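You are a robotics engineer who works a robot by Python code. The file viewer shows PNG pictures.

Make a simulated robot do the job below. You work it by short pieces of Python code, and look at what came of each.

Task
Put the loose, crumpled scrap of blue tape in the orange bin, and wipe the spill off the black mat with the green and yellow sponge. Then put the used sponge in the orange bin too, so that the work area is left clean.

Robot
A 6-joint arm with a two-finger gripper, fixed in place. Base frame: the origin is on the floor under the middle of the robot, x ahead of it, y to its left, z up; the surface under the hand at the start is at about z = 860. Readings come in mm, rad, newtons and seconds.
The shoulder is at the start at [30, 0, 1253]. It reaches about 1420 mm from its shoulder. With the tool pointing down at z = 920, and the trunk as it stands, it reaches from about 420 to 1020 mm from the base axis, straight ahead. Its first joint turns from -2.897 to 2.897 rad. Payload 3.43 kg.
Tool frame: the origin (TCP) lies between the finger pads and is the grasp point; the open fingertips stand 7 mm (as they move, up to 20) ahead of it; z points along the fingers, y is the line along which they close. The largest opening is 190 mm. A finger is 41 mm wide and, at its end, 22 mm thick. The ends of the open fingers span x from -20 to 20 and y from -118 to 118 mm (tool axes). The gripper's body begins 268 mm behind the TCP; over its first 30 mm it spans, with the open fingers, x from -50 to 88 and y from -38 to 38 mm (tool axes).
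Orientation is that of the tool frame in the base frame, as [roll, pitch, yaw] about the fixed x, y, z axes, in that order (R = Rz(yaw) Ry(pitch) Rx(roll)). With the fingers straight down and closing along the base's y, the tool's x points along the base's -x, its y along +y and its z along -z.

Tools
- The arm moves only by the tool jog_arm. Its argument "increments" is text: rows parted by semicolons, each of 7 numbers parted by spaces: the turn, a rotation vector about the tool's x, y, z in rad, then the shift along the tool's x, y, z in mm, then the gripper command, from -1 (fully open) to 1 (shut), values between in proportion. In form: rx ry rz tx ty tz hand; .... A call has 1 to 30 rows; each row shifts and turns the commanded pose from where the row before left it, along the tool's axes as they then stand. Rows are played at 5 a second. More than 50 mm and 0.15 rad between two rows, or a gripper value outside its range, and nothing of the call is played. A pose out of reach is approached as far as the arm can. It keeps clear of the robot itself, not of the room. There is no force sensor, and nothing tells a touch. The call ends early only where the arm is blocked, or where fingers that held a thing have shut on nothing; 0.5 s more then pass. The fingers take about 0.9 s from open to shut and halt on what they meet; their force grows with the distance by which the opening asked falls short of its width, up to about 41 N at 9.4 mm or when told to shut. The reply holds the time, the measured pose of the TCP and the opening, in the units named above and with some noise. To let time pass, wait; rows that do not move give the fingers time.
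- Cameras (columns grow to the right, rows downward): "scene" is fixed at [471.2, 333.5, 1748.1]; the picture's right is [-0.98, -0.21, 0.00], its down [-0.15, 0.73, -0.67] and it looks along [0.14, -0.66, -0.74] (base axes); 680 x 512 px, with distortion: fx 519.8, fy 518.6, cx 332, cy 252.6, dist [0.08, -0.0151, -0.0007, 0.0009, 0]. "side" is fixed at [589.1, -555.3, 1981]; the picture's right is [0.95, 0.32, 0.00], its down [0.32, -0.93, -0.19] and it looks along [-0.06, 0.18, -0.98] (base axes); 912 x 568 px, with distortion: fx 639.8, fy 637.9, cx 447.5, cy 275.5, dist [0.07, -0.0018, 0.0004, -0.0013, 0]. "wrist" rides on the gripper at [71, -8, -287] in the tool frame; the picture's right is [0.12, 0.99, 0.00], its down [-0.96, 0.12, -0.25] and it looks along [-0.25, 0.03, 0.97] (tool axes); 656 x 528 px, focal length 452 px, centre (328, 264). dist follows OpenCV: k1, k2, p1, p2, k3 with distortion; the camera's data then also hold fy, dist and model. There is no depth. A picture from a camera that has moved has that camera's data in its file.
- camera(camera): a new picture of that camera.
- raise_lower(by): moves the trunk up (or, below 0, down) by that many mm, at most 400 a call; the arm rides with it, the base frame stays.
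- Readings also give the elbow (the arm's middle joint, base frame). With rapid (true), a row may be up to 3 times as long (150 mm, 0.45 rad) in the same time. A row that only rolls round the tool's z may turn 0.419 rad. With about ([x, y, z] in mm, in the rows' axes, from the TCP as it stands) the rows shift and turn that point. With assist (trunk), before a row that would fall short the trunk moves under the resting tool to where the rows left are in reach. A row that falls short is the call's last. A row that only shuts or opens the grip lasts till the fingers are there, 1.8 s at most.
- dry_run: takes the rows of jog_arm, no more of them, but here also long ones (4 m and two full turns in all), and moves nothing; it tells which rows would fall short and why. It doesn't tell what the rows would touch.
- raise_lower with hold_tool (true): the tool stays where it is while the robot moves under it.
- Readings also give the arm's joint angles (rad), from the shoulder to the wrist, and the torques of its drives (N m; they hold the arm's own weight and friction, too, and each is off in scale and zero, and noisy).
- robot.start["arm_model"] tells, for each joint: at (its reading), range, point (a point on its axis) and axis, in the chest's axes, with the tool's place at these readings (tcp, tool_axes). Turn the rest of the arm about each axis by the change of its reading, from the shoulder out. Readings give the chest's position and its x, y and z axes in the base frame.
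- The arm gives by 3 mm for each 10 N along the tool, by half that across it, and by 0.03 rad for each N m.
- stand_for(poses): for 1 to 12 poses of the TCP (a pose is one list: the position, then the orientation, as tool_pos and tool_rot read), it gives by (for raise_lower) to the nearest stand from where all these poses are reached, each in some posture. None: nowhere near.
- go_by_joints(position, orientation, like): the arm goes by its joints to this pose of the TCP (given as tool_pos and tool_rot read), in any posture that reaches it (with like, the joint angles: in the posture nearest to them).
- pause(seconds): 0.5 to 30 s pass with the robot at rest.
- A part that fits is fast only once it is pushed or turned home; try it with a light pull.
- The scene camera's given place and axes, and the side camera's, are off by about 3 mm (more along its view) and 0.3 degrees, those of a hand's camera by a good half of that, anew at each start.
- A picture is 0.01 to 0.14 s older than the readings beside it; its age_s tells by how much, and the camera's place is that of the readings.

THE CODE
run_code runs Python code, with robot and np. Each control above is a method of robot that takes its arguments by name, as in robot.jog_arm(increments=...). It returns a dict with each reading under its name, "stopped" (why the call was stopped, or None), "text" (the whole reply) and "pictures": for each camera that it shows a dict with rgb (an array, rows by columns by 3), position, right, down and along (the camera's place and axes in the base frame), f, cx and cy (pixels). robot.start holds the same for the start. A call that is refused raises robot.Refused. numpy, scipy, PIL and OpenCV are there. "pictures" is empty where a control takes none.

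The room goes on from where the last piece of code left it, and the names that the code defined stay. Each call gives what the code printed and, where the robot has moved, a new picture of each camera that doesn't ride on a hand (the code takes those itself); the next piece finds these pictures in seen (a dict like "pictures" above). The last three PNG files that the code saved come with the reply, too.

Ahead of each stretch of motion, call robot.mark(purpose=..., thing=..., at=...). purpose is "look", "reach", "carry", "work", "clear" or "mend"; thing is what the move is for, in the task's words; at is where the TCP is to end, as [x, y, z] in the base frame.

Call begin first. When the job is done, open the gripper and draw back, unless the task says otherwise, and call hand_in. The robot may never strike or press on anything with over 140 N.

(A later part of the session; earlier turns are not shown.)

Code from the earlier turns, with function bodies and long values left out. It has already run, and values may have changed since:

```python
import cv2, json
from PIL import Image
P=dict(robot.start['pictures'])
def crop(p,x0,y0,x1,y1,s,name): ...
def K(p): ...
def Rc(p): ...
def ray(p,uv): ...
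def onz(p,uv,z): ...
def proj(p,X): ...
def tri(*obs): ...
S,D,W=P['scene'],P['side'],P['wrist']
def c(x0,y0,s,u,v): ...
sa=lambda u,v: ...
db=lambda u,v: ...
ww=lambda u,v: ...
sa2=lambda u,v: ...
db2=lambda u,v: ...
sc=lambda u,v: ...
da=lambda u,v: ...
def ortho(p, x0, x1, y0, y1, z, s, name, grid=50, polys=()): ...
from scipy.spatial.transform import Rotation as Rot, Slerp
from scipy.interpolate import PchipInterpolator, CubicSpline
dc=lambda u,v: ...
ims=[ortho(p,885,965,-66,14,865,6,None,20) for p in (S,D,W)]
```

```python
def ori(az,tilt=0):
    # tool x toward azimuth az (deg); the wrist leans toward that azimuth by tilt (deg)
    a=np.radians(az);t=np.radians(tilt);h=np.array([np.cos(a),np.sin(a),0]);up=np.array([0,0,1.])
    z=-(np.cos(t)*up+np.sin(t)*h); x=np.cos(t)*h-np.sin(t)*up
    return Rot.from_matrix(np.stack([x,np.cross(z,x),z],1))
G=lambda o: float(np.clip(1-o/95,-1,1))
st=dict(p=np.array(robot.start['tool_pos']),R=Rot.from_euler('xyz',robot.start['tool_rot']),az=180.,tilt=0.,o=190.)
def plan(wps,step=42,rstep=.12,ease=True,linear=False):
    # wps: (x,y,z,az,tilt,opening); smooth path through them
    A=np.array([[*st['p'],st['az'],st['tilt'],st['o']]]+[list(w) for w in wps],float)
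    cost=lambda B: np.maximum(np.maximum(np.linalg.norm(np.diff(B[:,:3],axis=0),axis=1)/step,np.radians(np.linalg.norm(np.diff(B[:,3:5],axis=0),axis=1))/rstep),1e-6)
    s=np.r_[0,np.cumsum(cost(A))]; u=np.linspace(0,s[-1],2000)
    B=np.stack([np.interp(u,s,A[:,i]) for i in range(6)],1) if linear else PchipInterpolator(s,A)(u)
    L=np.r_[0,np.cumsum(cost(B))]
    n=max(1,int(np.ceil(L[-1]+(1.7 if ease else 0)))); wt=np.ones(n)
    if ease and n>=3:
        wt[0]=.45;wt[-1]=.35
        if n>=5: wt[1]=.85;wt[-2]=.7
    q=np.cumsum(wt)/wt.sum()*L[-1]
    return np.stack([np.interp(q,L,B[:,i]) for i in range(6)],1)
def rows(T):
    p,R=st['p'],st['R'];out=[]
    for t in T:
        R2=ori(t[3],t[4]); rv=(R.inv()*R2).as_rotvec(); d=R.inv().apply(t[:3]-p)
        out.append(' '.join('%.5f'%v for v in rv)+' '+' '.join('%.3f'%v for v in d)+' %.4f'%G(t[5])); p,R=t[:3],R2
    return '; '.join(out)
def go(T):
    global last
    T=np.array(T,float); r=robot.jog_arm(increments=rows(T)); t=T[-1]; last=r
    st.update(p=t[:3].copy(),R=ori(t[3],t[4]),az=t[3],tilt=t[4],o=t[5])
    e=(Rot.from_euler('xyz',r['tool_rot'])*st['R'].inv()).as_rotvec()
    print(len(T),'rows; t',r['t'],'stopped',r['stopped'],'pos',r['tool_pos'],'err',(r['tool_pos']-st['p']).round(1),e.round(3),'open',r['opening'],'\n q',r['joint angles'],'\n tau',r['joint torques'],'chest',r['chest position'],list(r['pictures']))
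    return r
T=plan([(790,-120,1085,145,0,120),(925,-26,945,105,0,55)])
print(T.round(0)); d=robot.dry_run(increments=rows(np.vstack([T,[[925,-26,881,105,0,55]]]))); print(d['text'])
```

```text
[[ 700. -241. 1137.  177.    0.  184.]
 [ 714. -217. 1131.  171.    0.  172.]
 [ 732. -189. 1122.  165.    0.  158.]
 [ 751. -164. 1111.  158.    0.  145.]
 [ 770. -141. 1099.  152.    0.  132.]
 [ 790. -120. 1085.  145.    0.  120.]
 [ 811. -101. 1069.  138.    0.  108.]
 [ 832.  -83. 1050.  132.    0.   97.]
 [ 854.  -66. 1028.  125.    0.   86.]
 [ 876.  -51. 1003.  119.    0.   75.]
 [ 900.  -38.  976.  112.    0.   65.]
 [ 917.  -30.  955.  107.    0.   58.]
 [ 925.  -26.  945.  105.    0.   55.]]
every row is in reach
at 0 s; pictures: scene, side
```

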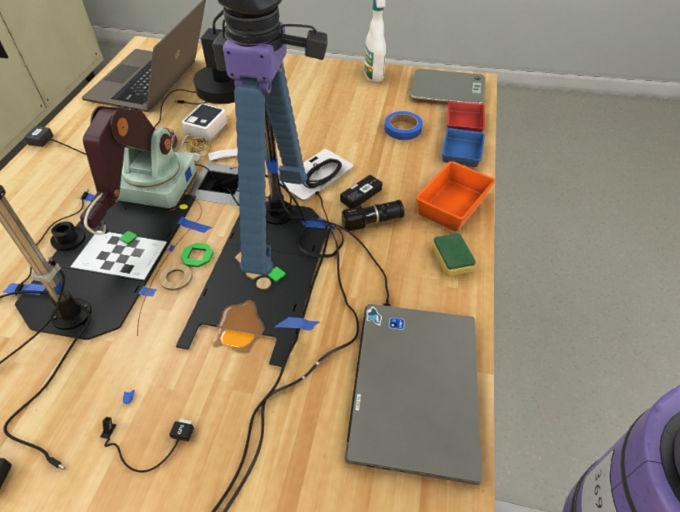

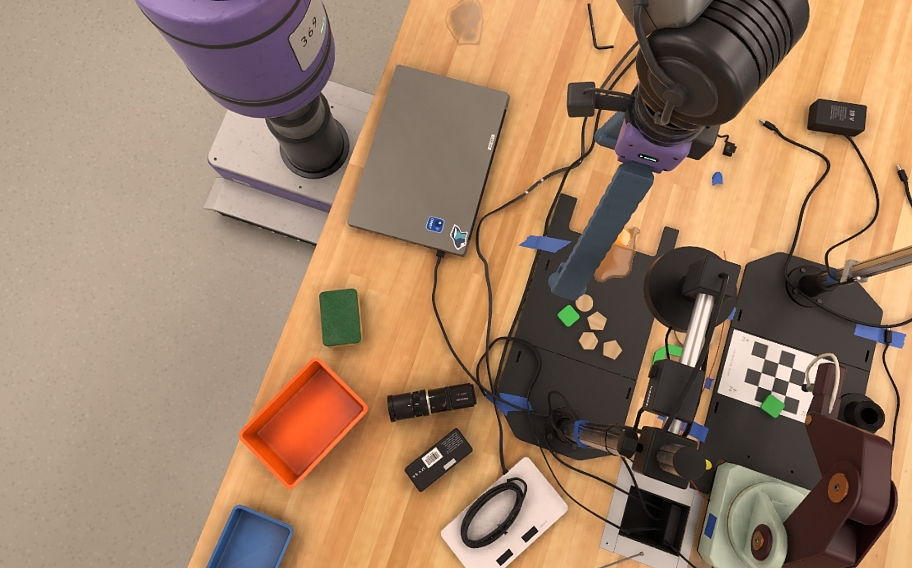

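```python
robot.mark(purpose='reach',thing='crumpled scrap of blue tape',at=[925,-26,882])
T=plan([(790,-120,1085,145,0,120),(905,-37,975,111,0,62),(925,-26,920,105,0,50)])
r=go(T)
W1=robot.camera(camera='wrist')['pictures']['wrist']
crop(W1,0,0,656,528,2,'w.png')
print(proj(W1,[[925,-26,865],r['tool_pos']]))
```

```text
14 rows; t 4.2 stopped None pos [924.2, -24.7, 921.5] err [-0.8  1.3  1.5] [-0.003 -0.003  0.001] open 48.8 
 q [0.028, 0.995, 0.0, 1.126, -0.002, 1.019, 1.279] 
 tau [0.76, -59.01, -0.68, -11.92, -0.15, 0.28, -0.06] chest [0.8, -0.3, 1251.7] []
[[329.69104959 242.32937226]
 [329.70946444 257.54317121]]
at 4 s; pictures: scene, side, w.png
```

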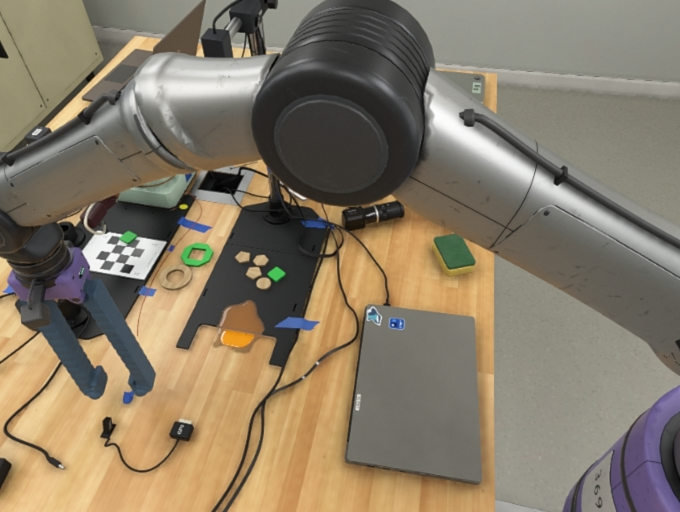

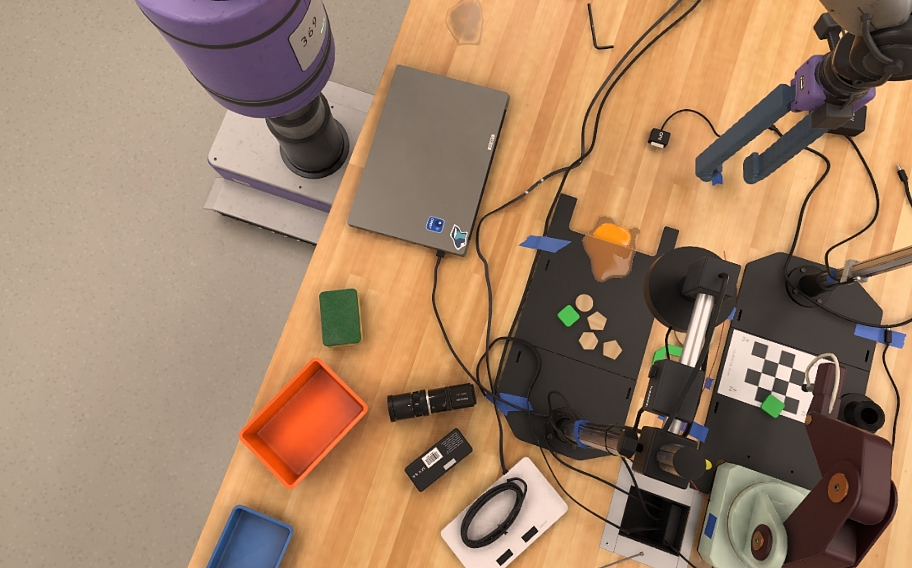

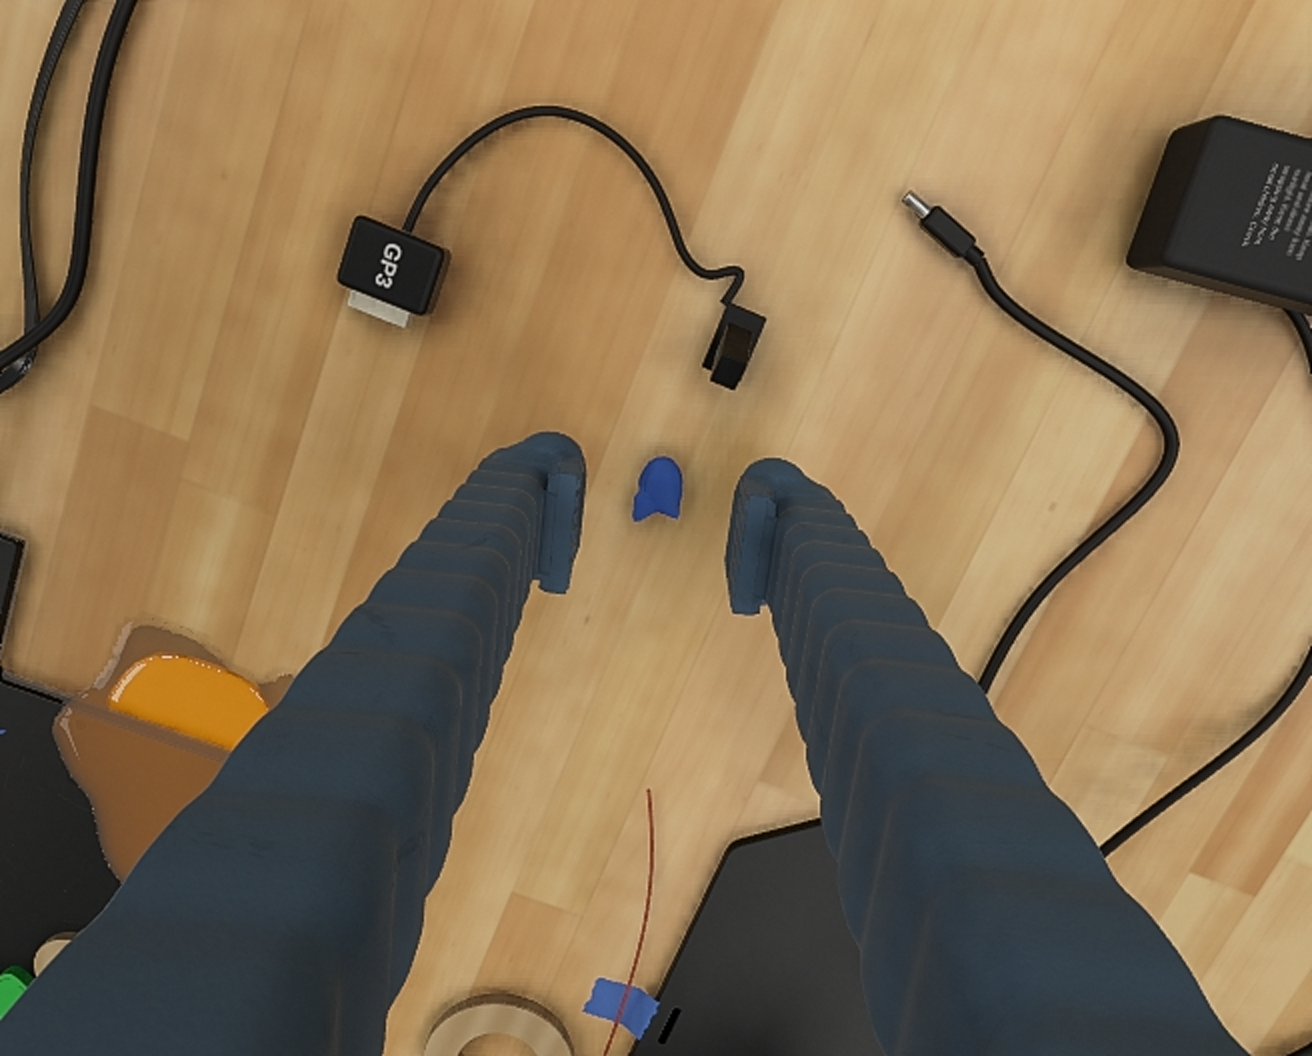

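```python
w1=lambda u,v:(W1,c(0,0,2,u,v))
print('scrap',tri(w1(658,488),ww(948,792)),'corner',tri(w1(633,521),(W,c(450,375,16,222,285))),tri(w1(678,518),(W,c(450,375,16,275,458))))
print('wire',tri(w1(649,789),ww(759,828)))
print('mat corner',tri(w1(24,540),ww(839,448)),tri(w1(729,844),ww(738,879)))
S1,D1=seen['scene'],seen['side']
crop(S1,60,330,180,450,8,'a.png'); crop(D1,680,120,790,200,9,'b.png')
ims=[ortho(p,690,870,-300,-130,863,3,None,20) for p in (S1,D1,W1)]
Image.fromarray(np.hstack(ims)).save('c.png')
```

```text
scrap (array([924.2, -26.6, 867.4]), [0.5, 0.5]) corner (array([920. , -42.1, 868.6]), [0.4, 0.4]) (array([935.7, -34.5, 868.7]), [0.4, 0.4])
wire (array([ 970.1, -150.6,  862.6]), [0.4, 0.4])
mat corner (array([ 698.5, -140.5,  862.1]), [1.3, 1.3]) (array([1010.6, -160.1,  865.8]), [0.8, 0.8])
at 4 s; pictures: a.png, b.png, c.png
```

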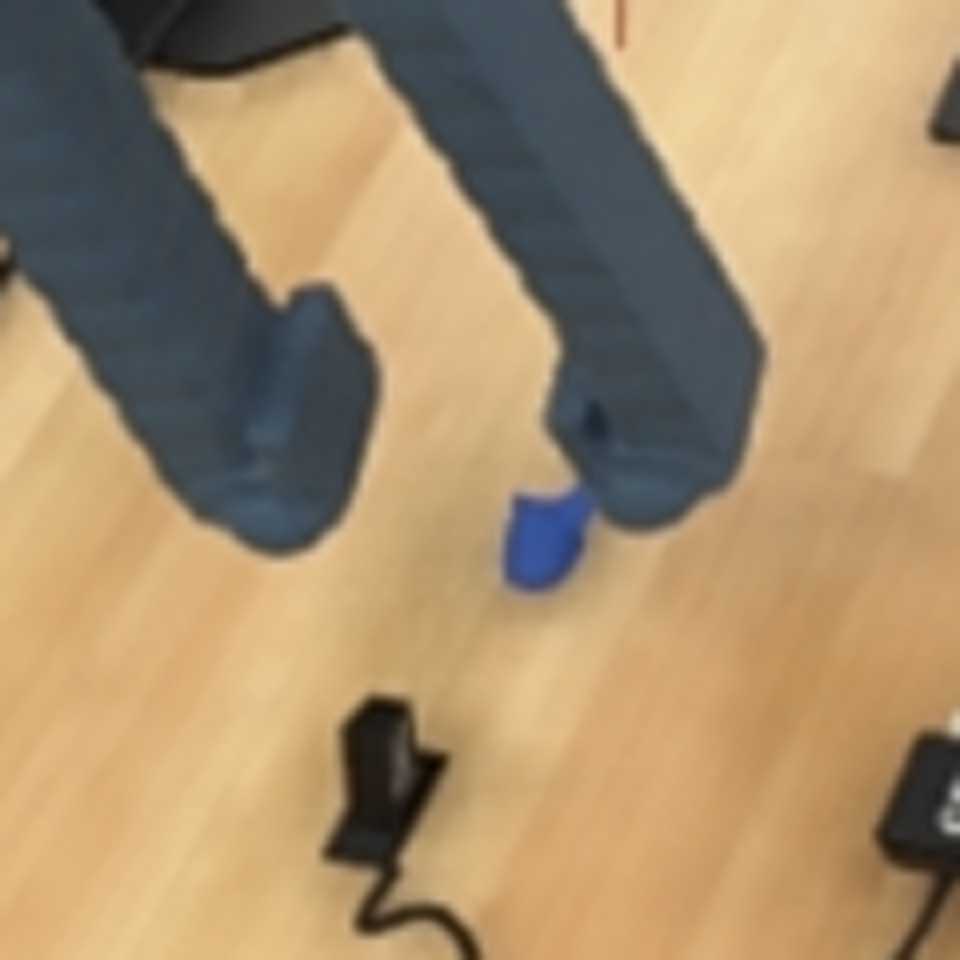

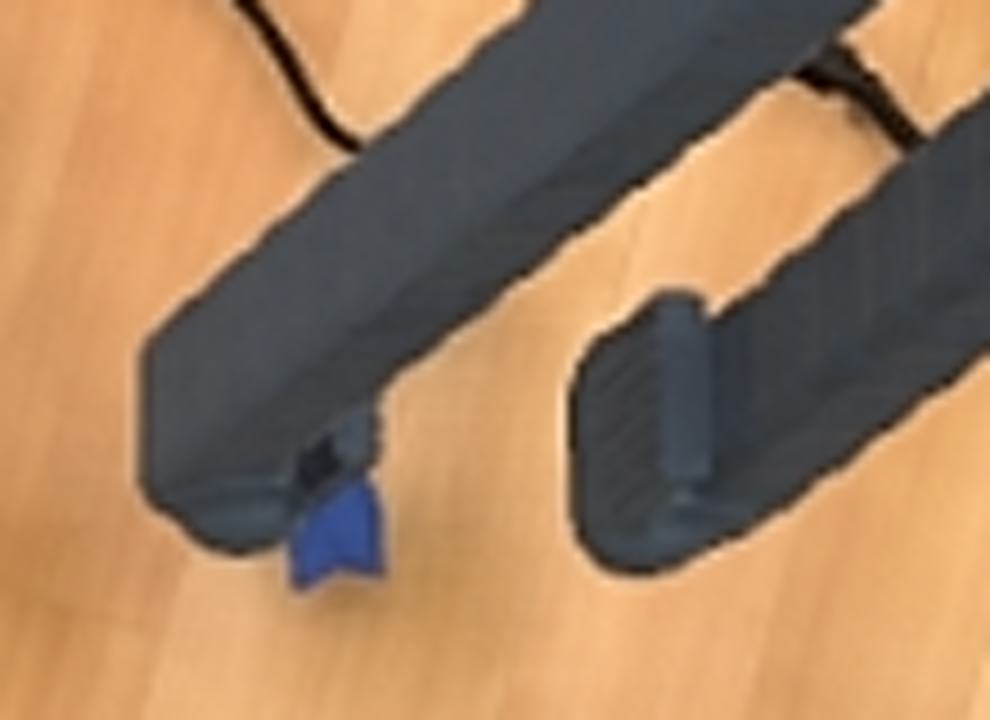

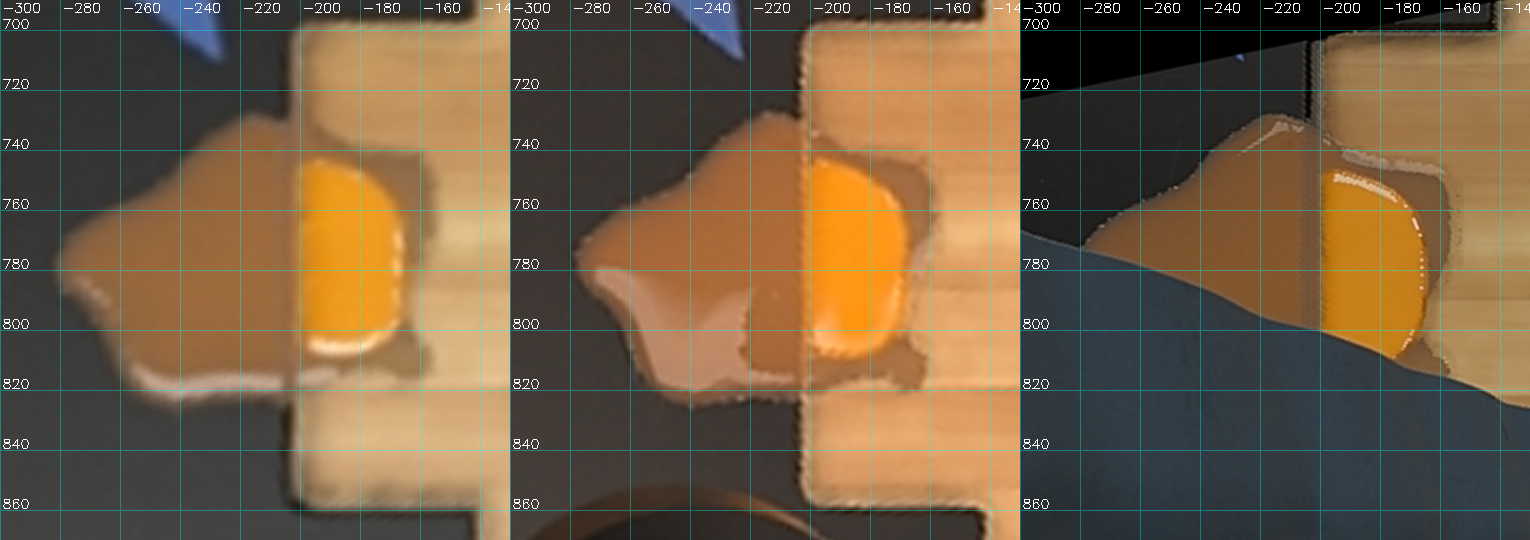

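```python
T=[(925.2,-26.8,900,105,0,46),(925.3,-27.5,886,105,0,42),(925.3,-27.5,880,105,0,38),(925.3,-27.5,880,105,0,8)]
r=go(T)
W2=robot.camera(camera='wrist')['pictures']['wrist']
crop(W2,240,170,420,330,6,'w.png')
```

```text
4 rows; t 5.8 stopped None pos [924.8, -27.8, 886.9] err [-0.5 -0.3  6.9] [-0.002  0.     0.001] open 7.6 
 q [0.031, 1.035, 0.0, 1.127, 0.0, 0.981, 1.276] 
 tau [0.42, -50.67, -0.08, -8.67, -0.14, -0.61, 0.06] chest [0.1, -0.2, 1251.8] []
at 6 s; pictures: scene, side, w.png
```

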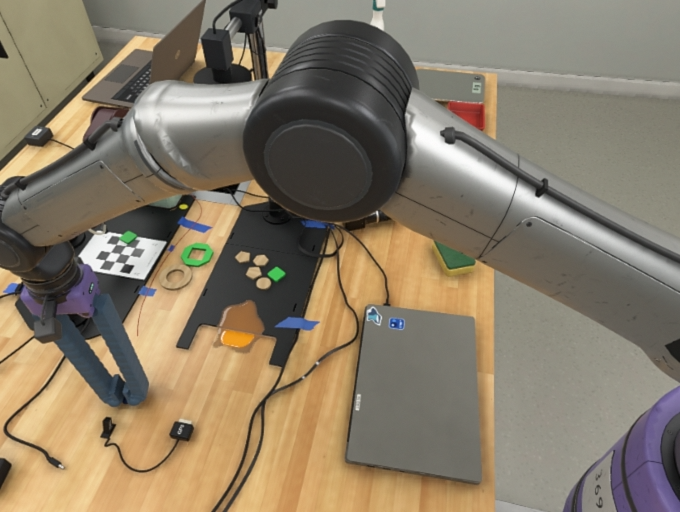

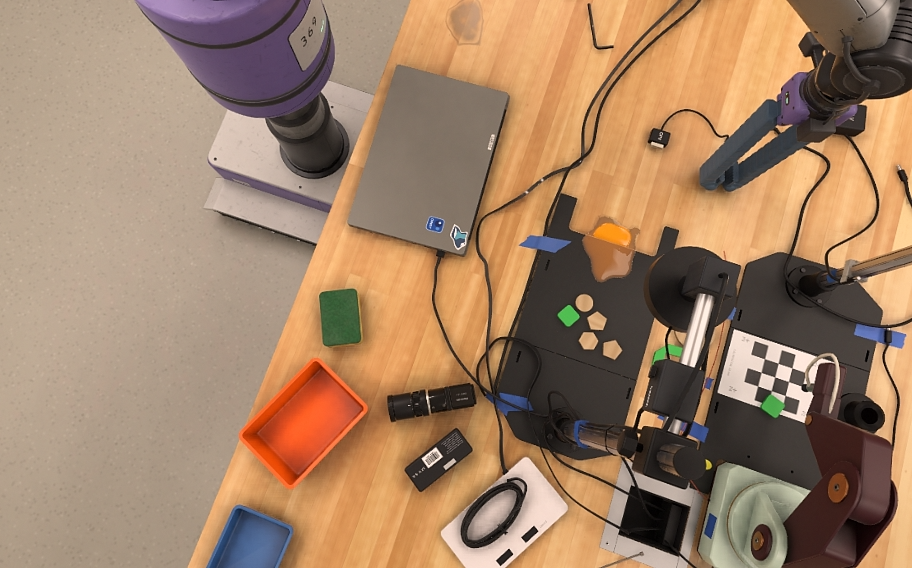

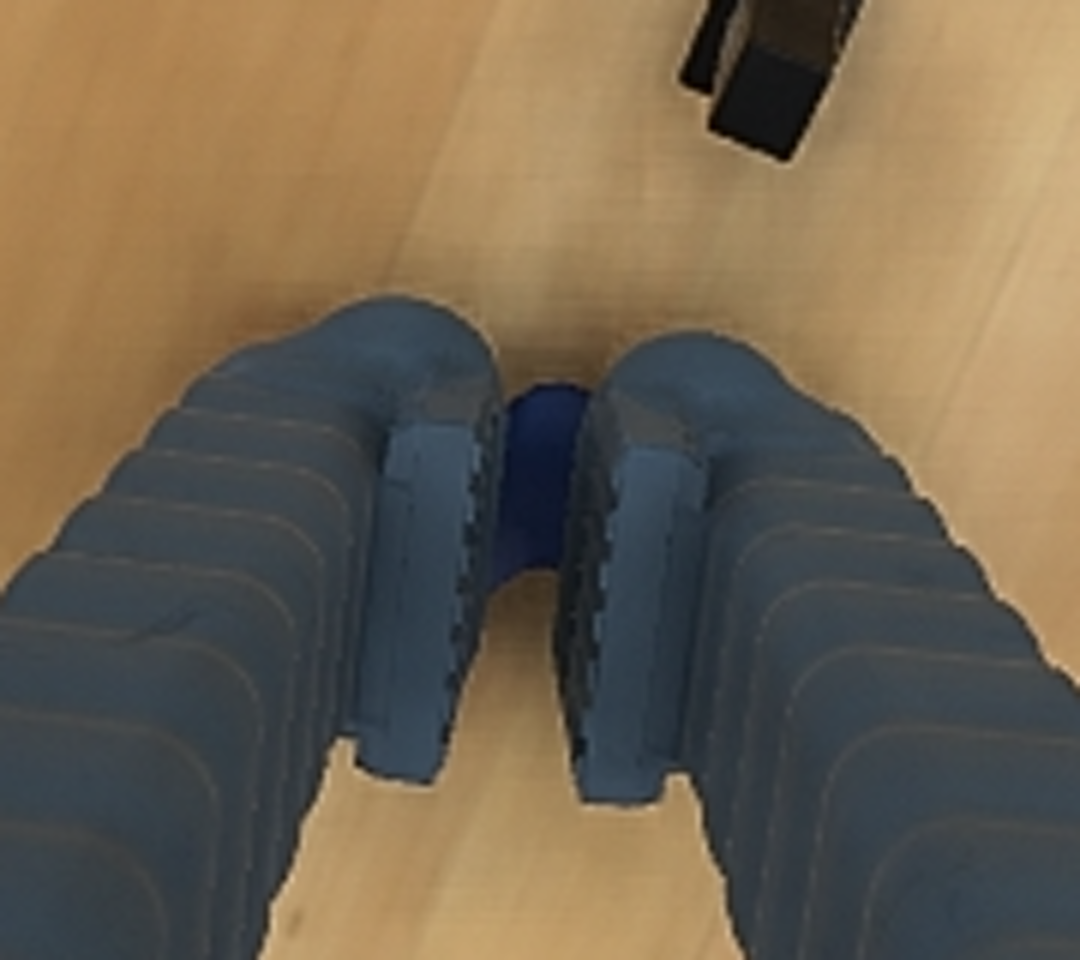

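```python
S2,D2=seen['scene'],seen['side']
crop(S2,90,360,170,440,12,'a.png'); crop(D2,685,140,765,205,13,'b.png')
im=W2['rgb'][200:320,270:400].astype(float)/255
Image.fromarray(cv2.resize((im**.55*255).astype('u1'),None,fx=8,fy=8,interpolation=cv2.INTER_CUBIC)).save('c.png')
print(last['text'])
print(onz(W2,c(240,170,6,555,383),866),onz(W2,c(240,170,6,540,570),868),onz(W1,c(0,0,2,662,457),866),onz(W1,c(0,0,2,658,514),868))
```

```text
t: 5.8
tool_pos: [924.8, -27.8, 886.9]
tool_rot: [-3.141, 0.002, 1.834]
opening: 7.6
joint angles: [0.031, 1.035, 0.0, 1.127, 0.0, 0.981, 1.276]
joint torques: [0.42, -50.67, -0.08, -8.67, -0.14, -0.61, 0.06]
elbow: [543.6, -15.9, 1505.4]
joints allow a turn about the tool's z of: [1.745, -4.189]
trunk travel left (down, up): [-230.0, 210.0]
chest position: [0.1, -0.2, 1251.8]
chest axes: [[1.0, -0.0001, -0.0005], [0.0001, 1.0, 0.0], [0.0005, 0.0, 1.0]]
[922.41194187 -15.22408661 866.        ] [928.87748472 -35.91625656 868.        ] [921.5396955  -15.29327359 866.        ] [928.33722269 -36.26866849 868.        ]
at 6 s; pictures: a.png, b.png, c.png
```

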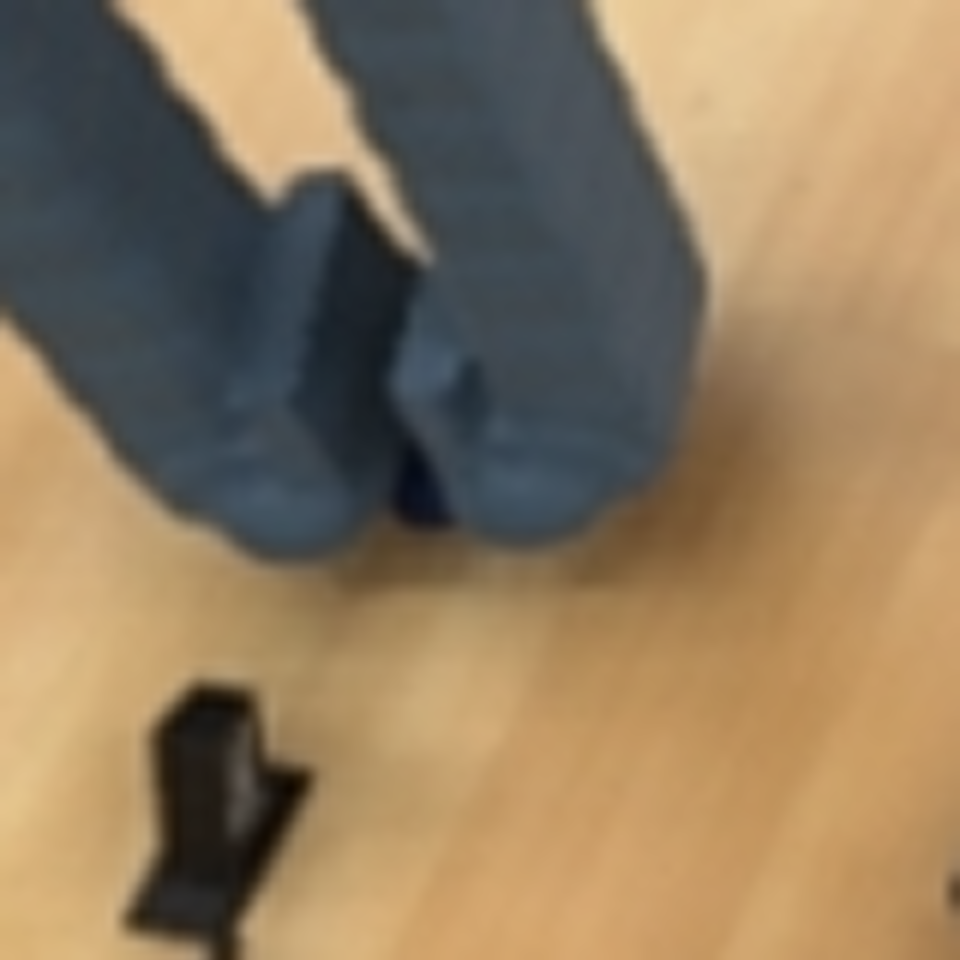

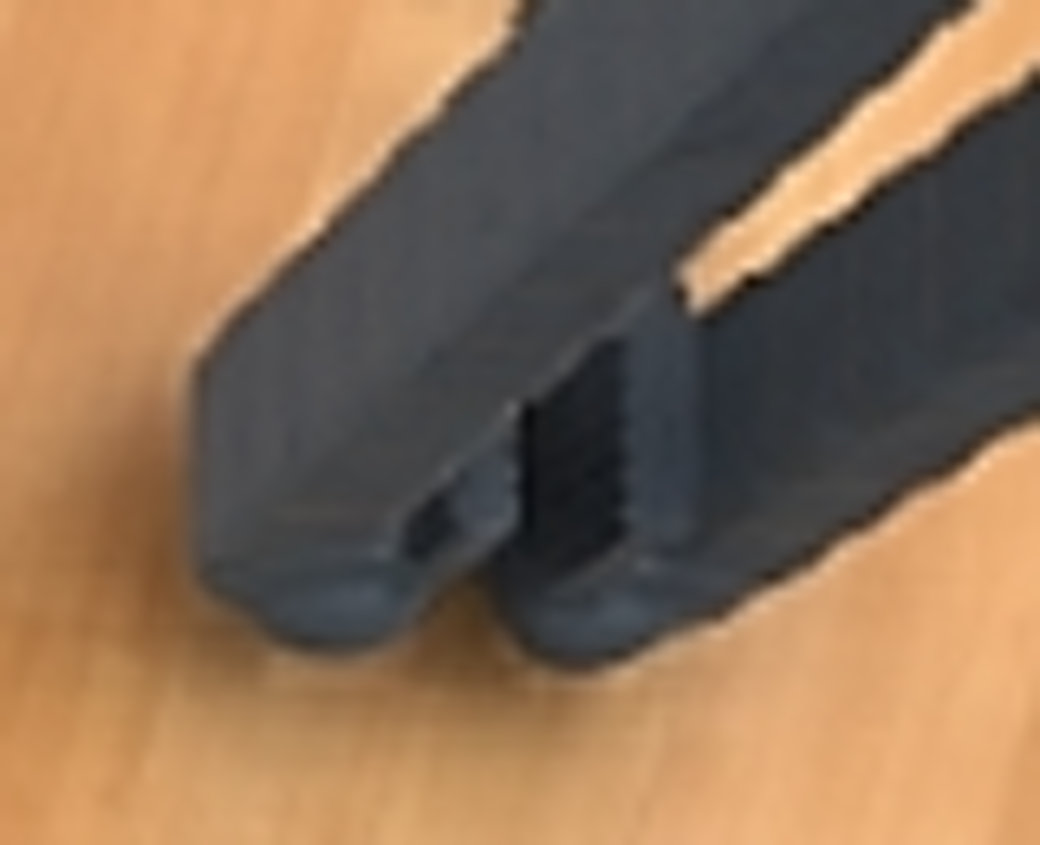

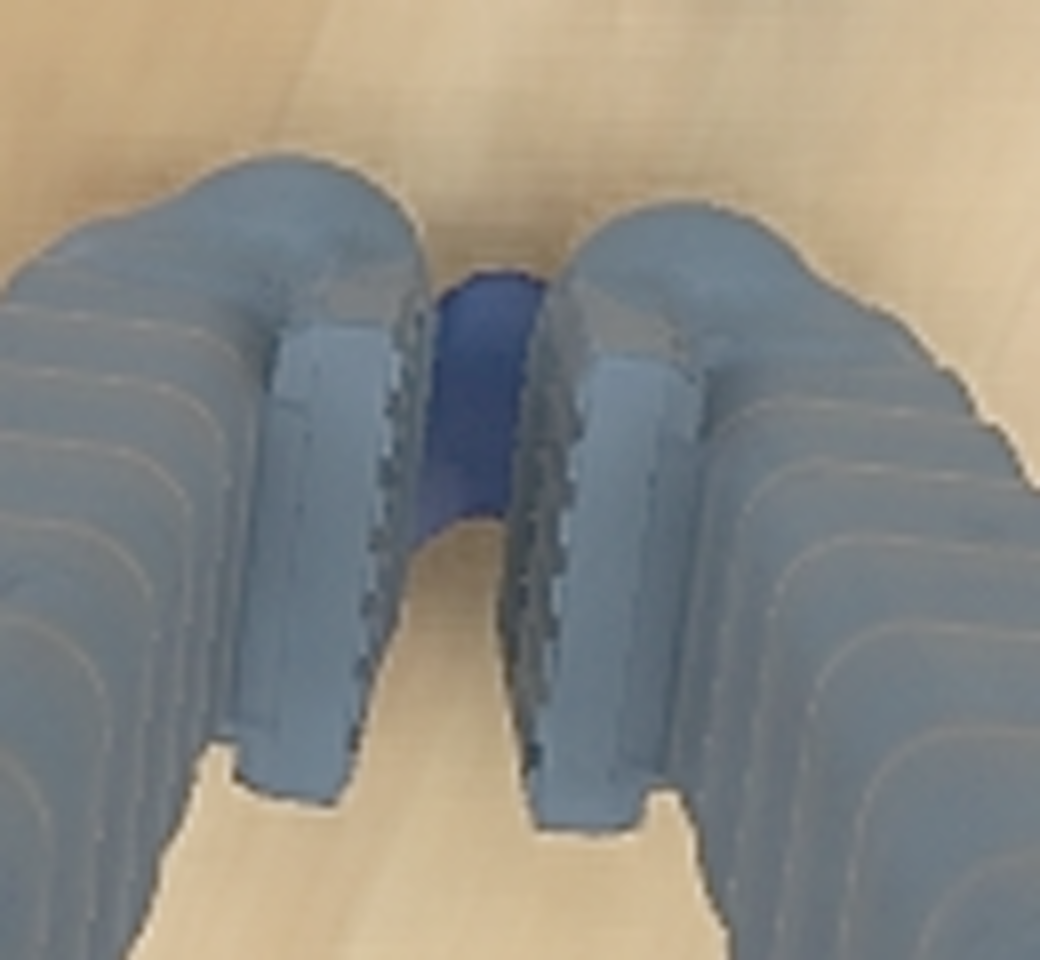

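```python
robot.mark(purpose='mend',thing='crumpled scrap of blue tape',at=[925,-26,879])
T=[(925.3,-27,881,105,0,32),(925.2,-26.3,878.5,105,0,32),(925.2,-26.3,876.5,105,0,32)]
r=go(T)
W3=robot.camera(camera='wrist')['pictures']['wrist']
def wz(Wk,name='w.png',g=.7):
    im=Wk['rgb'][195:325,255:405].astype(float)/255
    Image.fromarray(cv2.resize((im**g*255).astype('u1'),None,fx=7,fy=7,interpolation=cv2.INTER_CUBIC)).save(name)
wz(W3)
crop(robot.camera(camera='scene')['pictures']['scene'],90,360,170,440,12,'a.png')
```

```text
3 rows; t 6.6 stopped None pos [926.2, -26.0, 881.4] err [1.  0.3 4.9] [-0.002 -0.002  0.001] open 31.5 
 q [0.03, 1.038, 0.0, 1.131, 0.0, 0.97, 1.278] 
 tau [-0.3, -56.2, -0.42, -8.58, -0.23, 0.67, 0.04] chest [0.8, -0.3, 1251.6] []
at 7 s; pictures: scene, side, w.png, a.png
```

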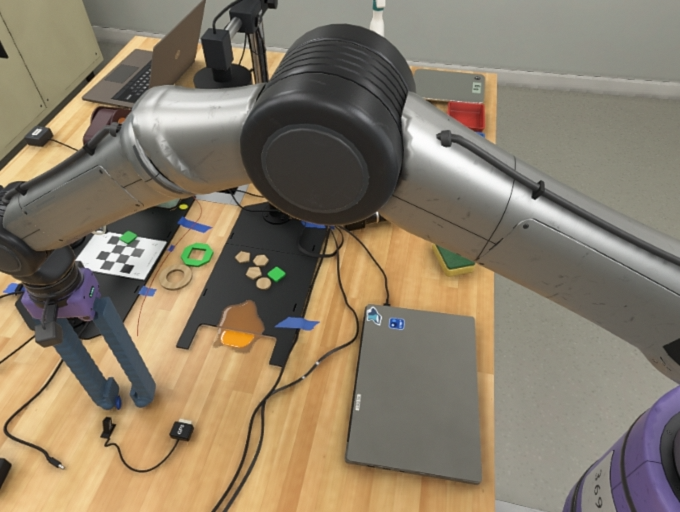

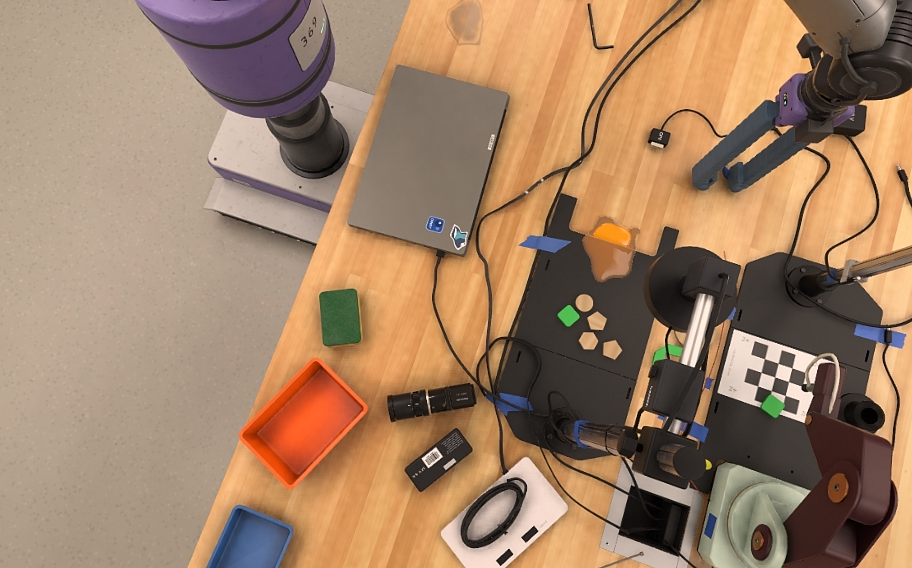

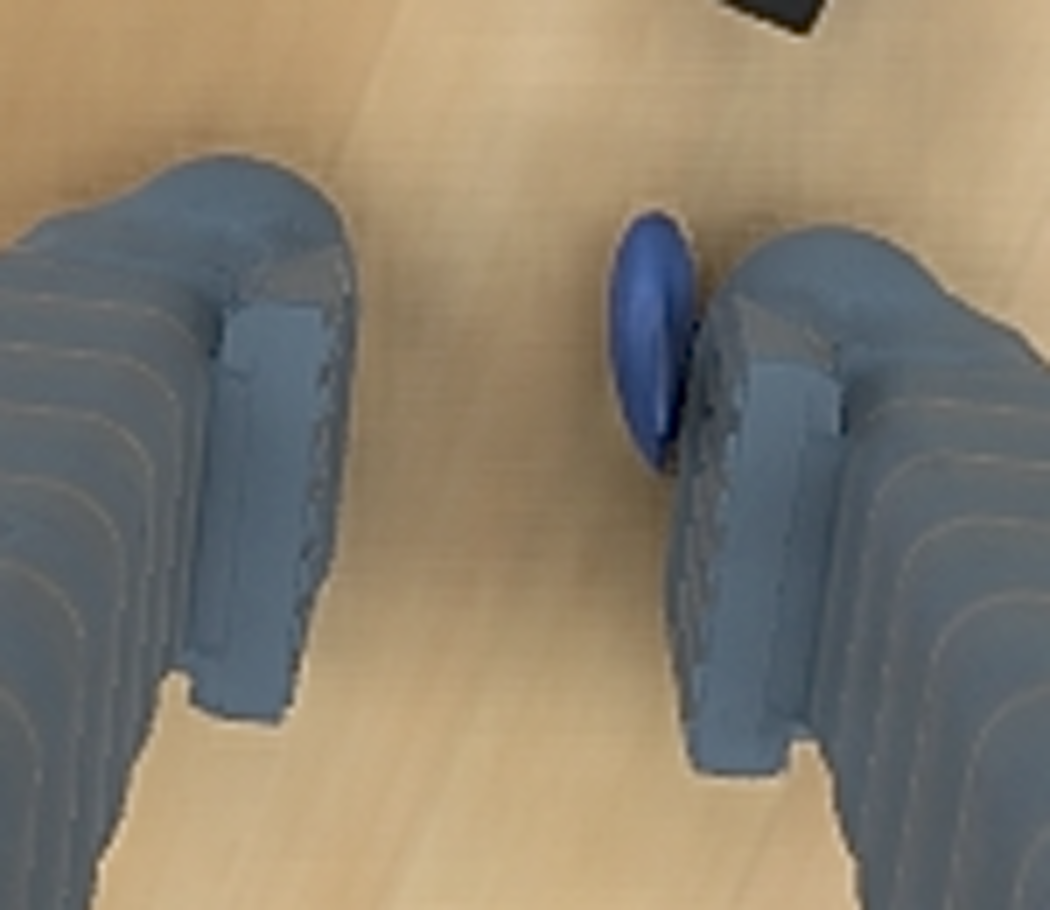

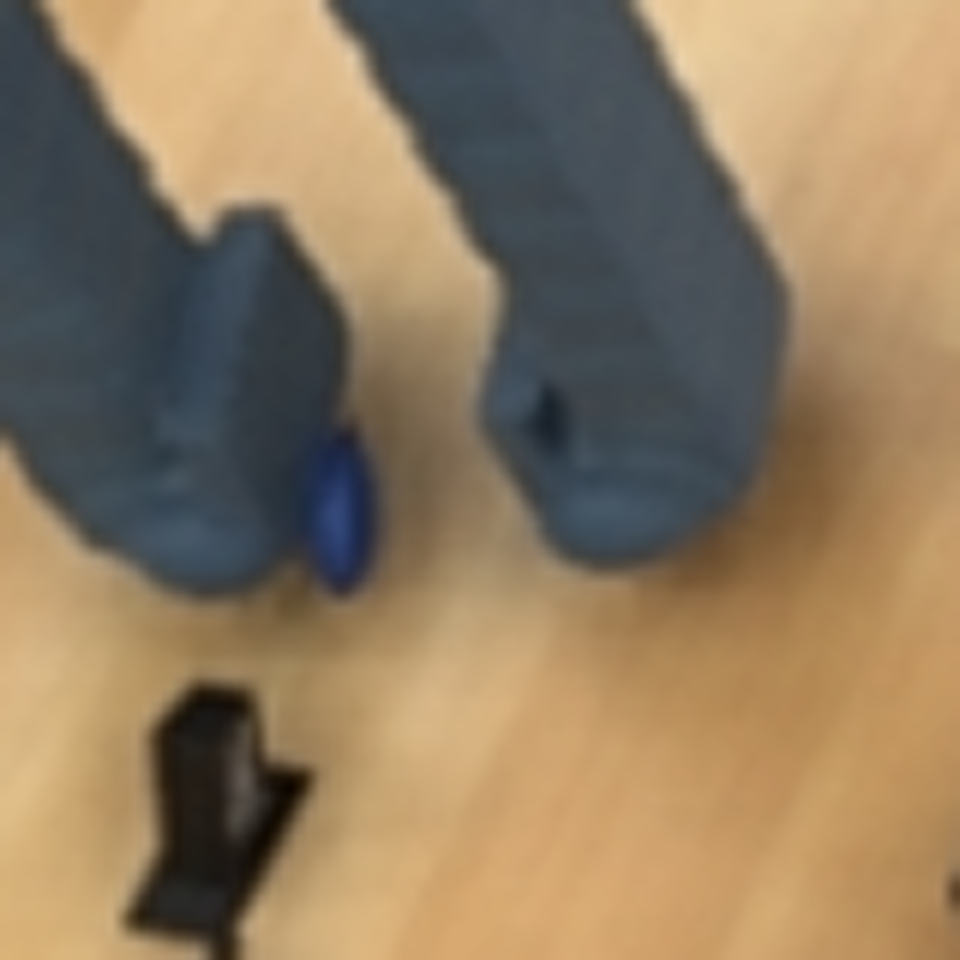

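```python
T=[(925.2,-26.0,877.5,105,0,4)]
r=go(T)
W4=robot.camera(camera='wrist')['pictures']['wrist']
wz(W4)
crop(robot.camera(camera='scene')['pictures']['scene'],90,360,170,440,12,'a.png')
```

```text
1 rows; t 7.6 stopped None pos [925.4, -25.7, 880.1] err [0.2 0.3 2.6] [-0.002  0.     0.001] open 6.8 
 q [0.028, 1.037, 0.0, 1.134, 0.0, 0.969, 1.279] 
 tau [0.84, -61.0, -0.29, -10.74, -0.22, 0.27, -0.03] chest [1.0, -0.2, 1251.6] []
at 8 s; pictures: scene, side, w.png, a.png
```

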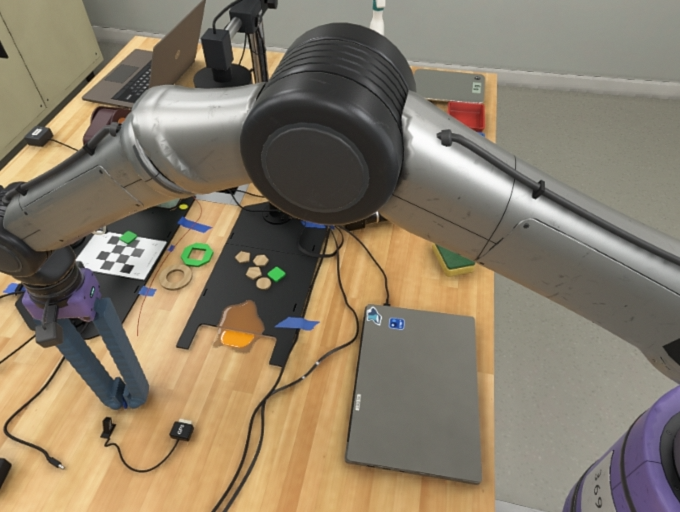

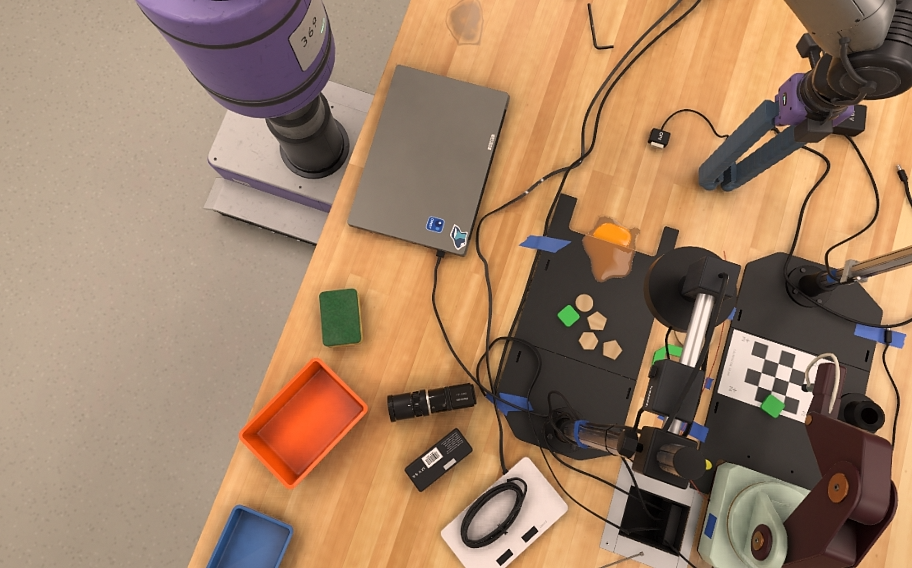

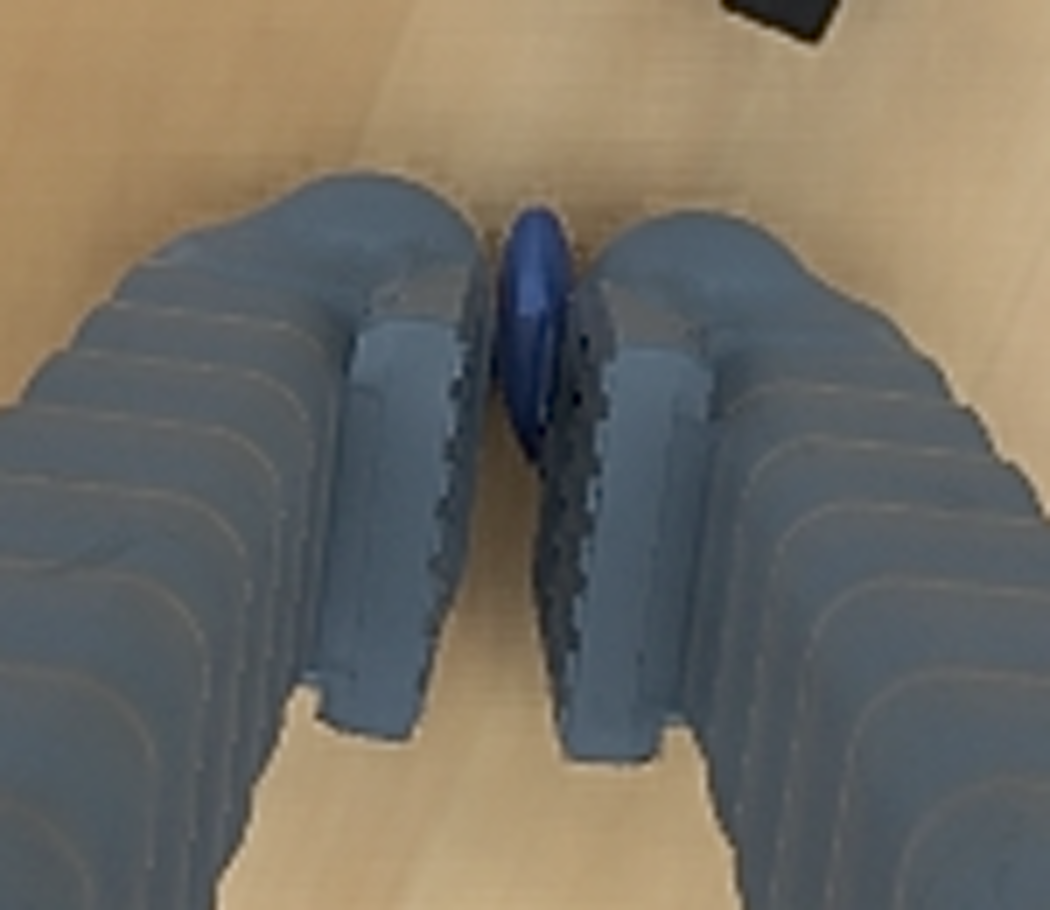

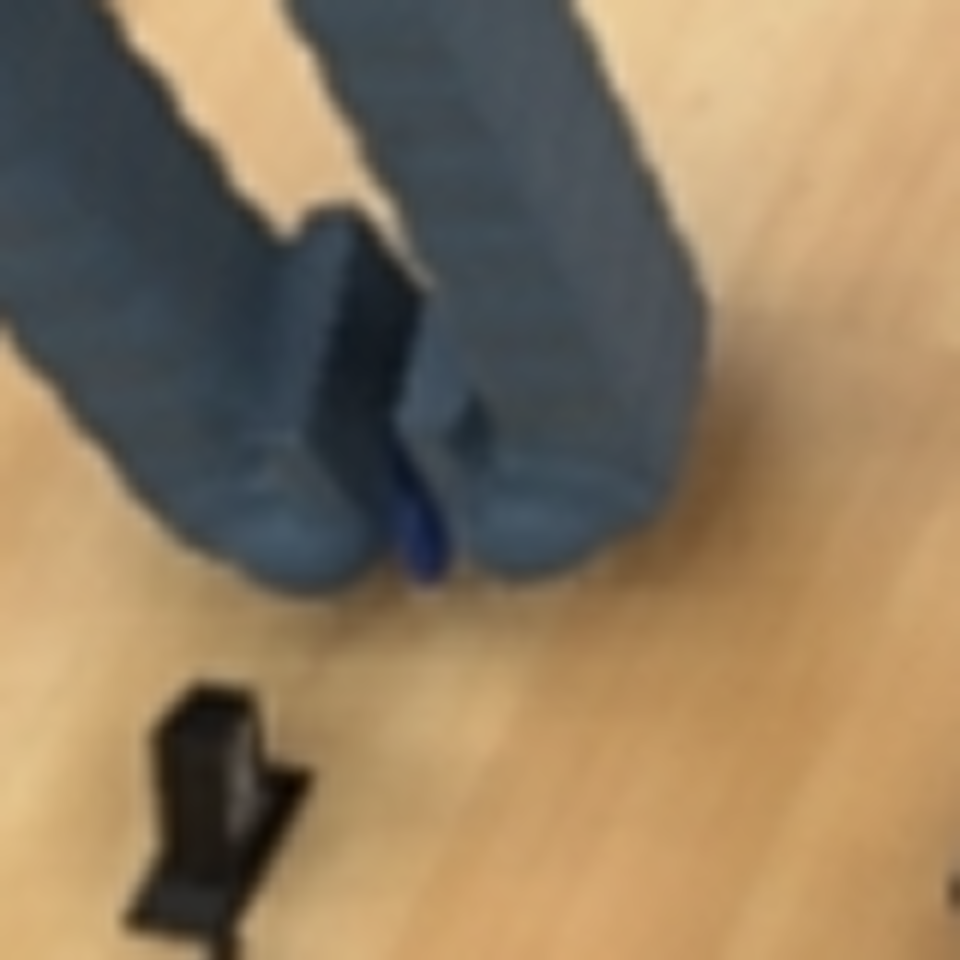

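```python
def blue(Wk):
    im=Wk['rgb'][215:280,318:345].astype(int); return int(((im[...,2]-im[...,1]>25)&(im[...,2]>1.6*im[...,0])).sum())
print(blue(W4))
path=[(720,-130,980,105,0,4),(510,-360,995,105,0,4),(405,-595,985,105,0,4),(372,-682,955,105,0,4)]
print(robot.dry_run(increments=rows(np.array([(918,-29,918,105,0,4)]+path+[(372,-682,890,105,0,4)],float)))['text'])
robot.mark(purpose='carry',thing='crumpled scrap of blue tape',at=[372,-682,890])
r=go([(925.2,-26,890,105,0,4),(918,-29,918,105,0,4)])
W5=robot.camera(camera='wrist')['pictures']['wrist']; print(blue(W5))
if r['opening']>5.3 and blue(W5)>.5*blue(W4):
    r=go(plan(path,step=45))
    W5=robot.camera(camera='wrist')['pictures']['wrist']
crop(W5,0,0,656,528,2,'w.png')
```

```text
90
every row is in reach
2 rows; t 8.5 stopped None pos [917.5, -28.0, 918.7] err [-0.5  1.   0.7] [-0.001 -0.004  0.001] open 6.8 
 q [0.033, 0.981, 0.0, 1.161, 0.0, 0.997, 1.274] 
 tau [0.33, -60.94, -0.31, -10.92, -0.26, 0.15, 0.0] chest [1.5, -0.4, 1251.7] []
100
22 rows; t 13.4 stopped None pos [370.7, -681.1, 954.0] err [-1.3  0.9 -1. ] [0.002 0.002 0.002] open 6.8 
 q [1.108, 0.752, 0.0, 1.592, 0.002, 0.801, 0.199] 
 tau [0.38, -50.91, -0.67, -10.19, -0.23, 0.21, 0.05] chest [0.8, 0.3, 1250.9] []
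at 13 s; pictures: scene, side, w.png
```

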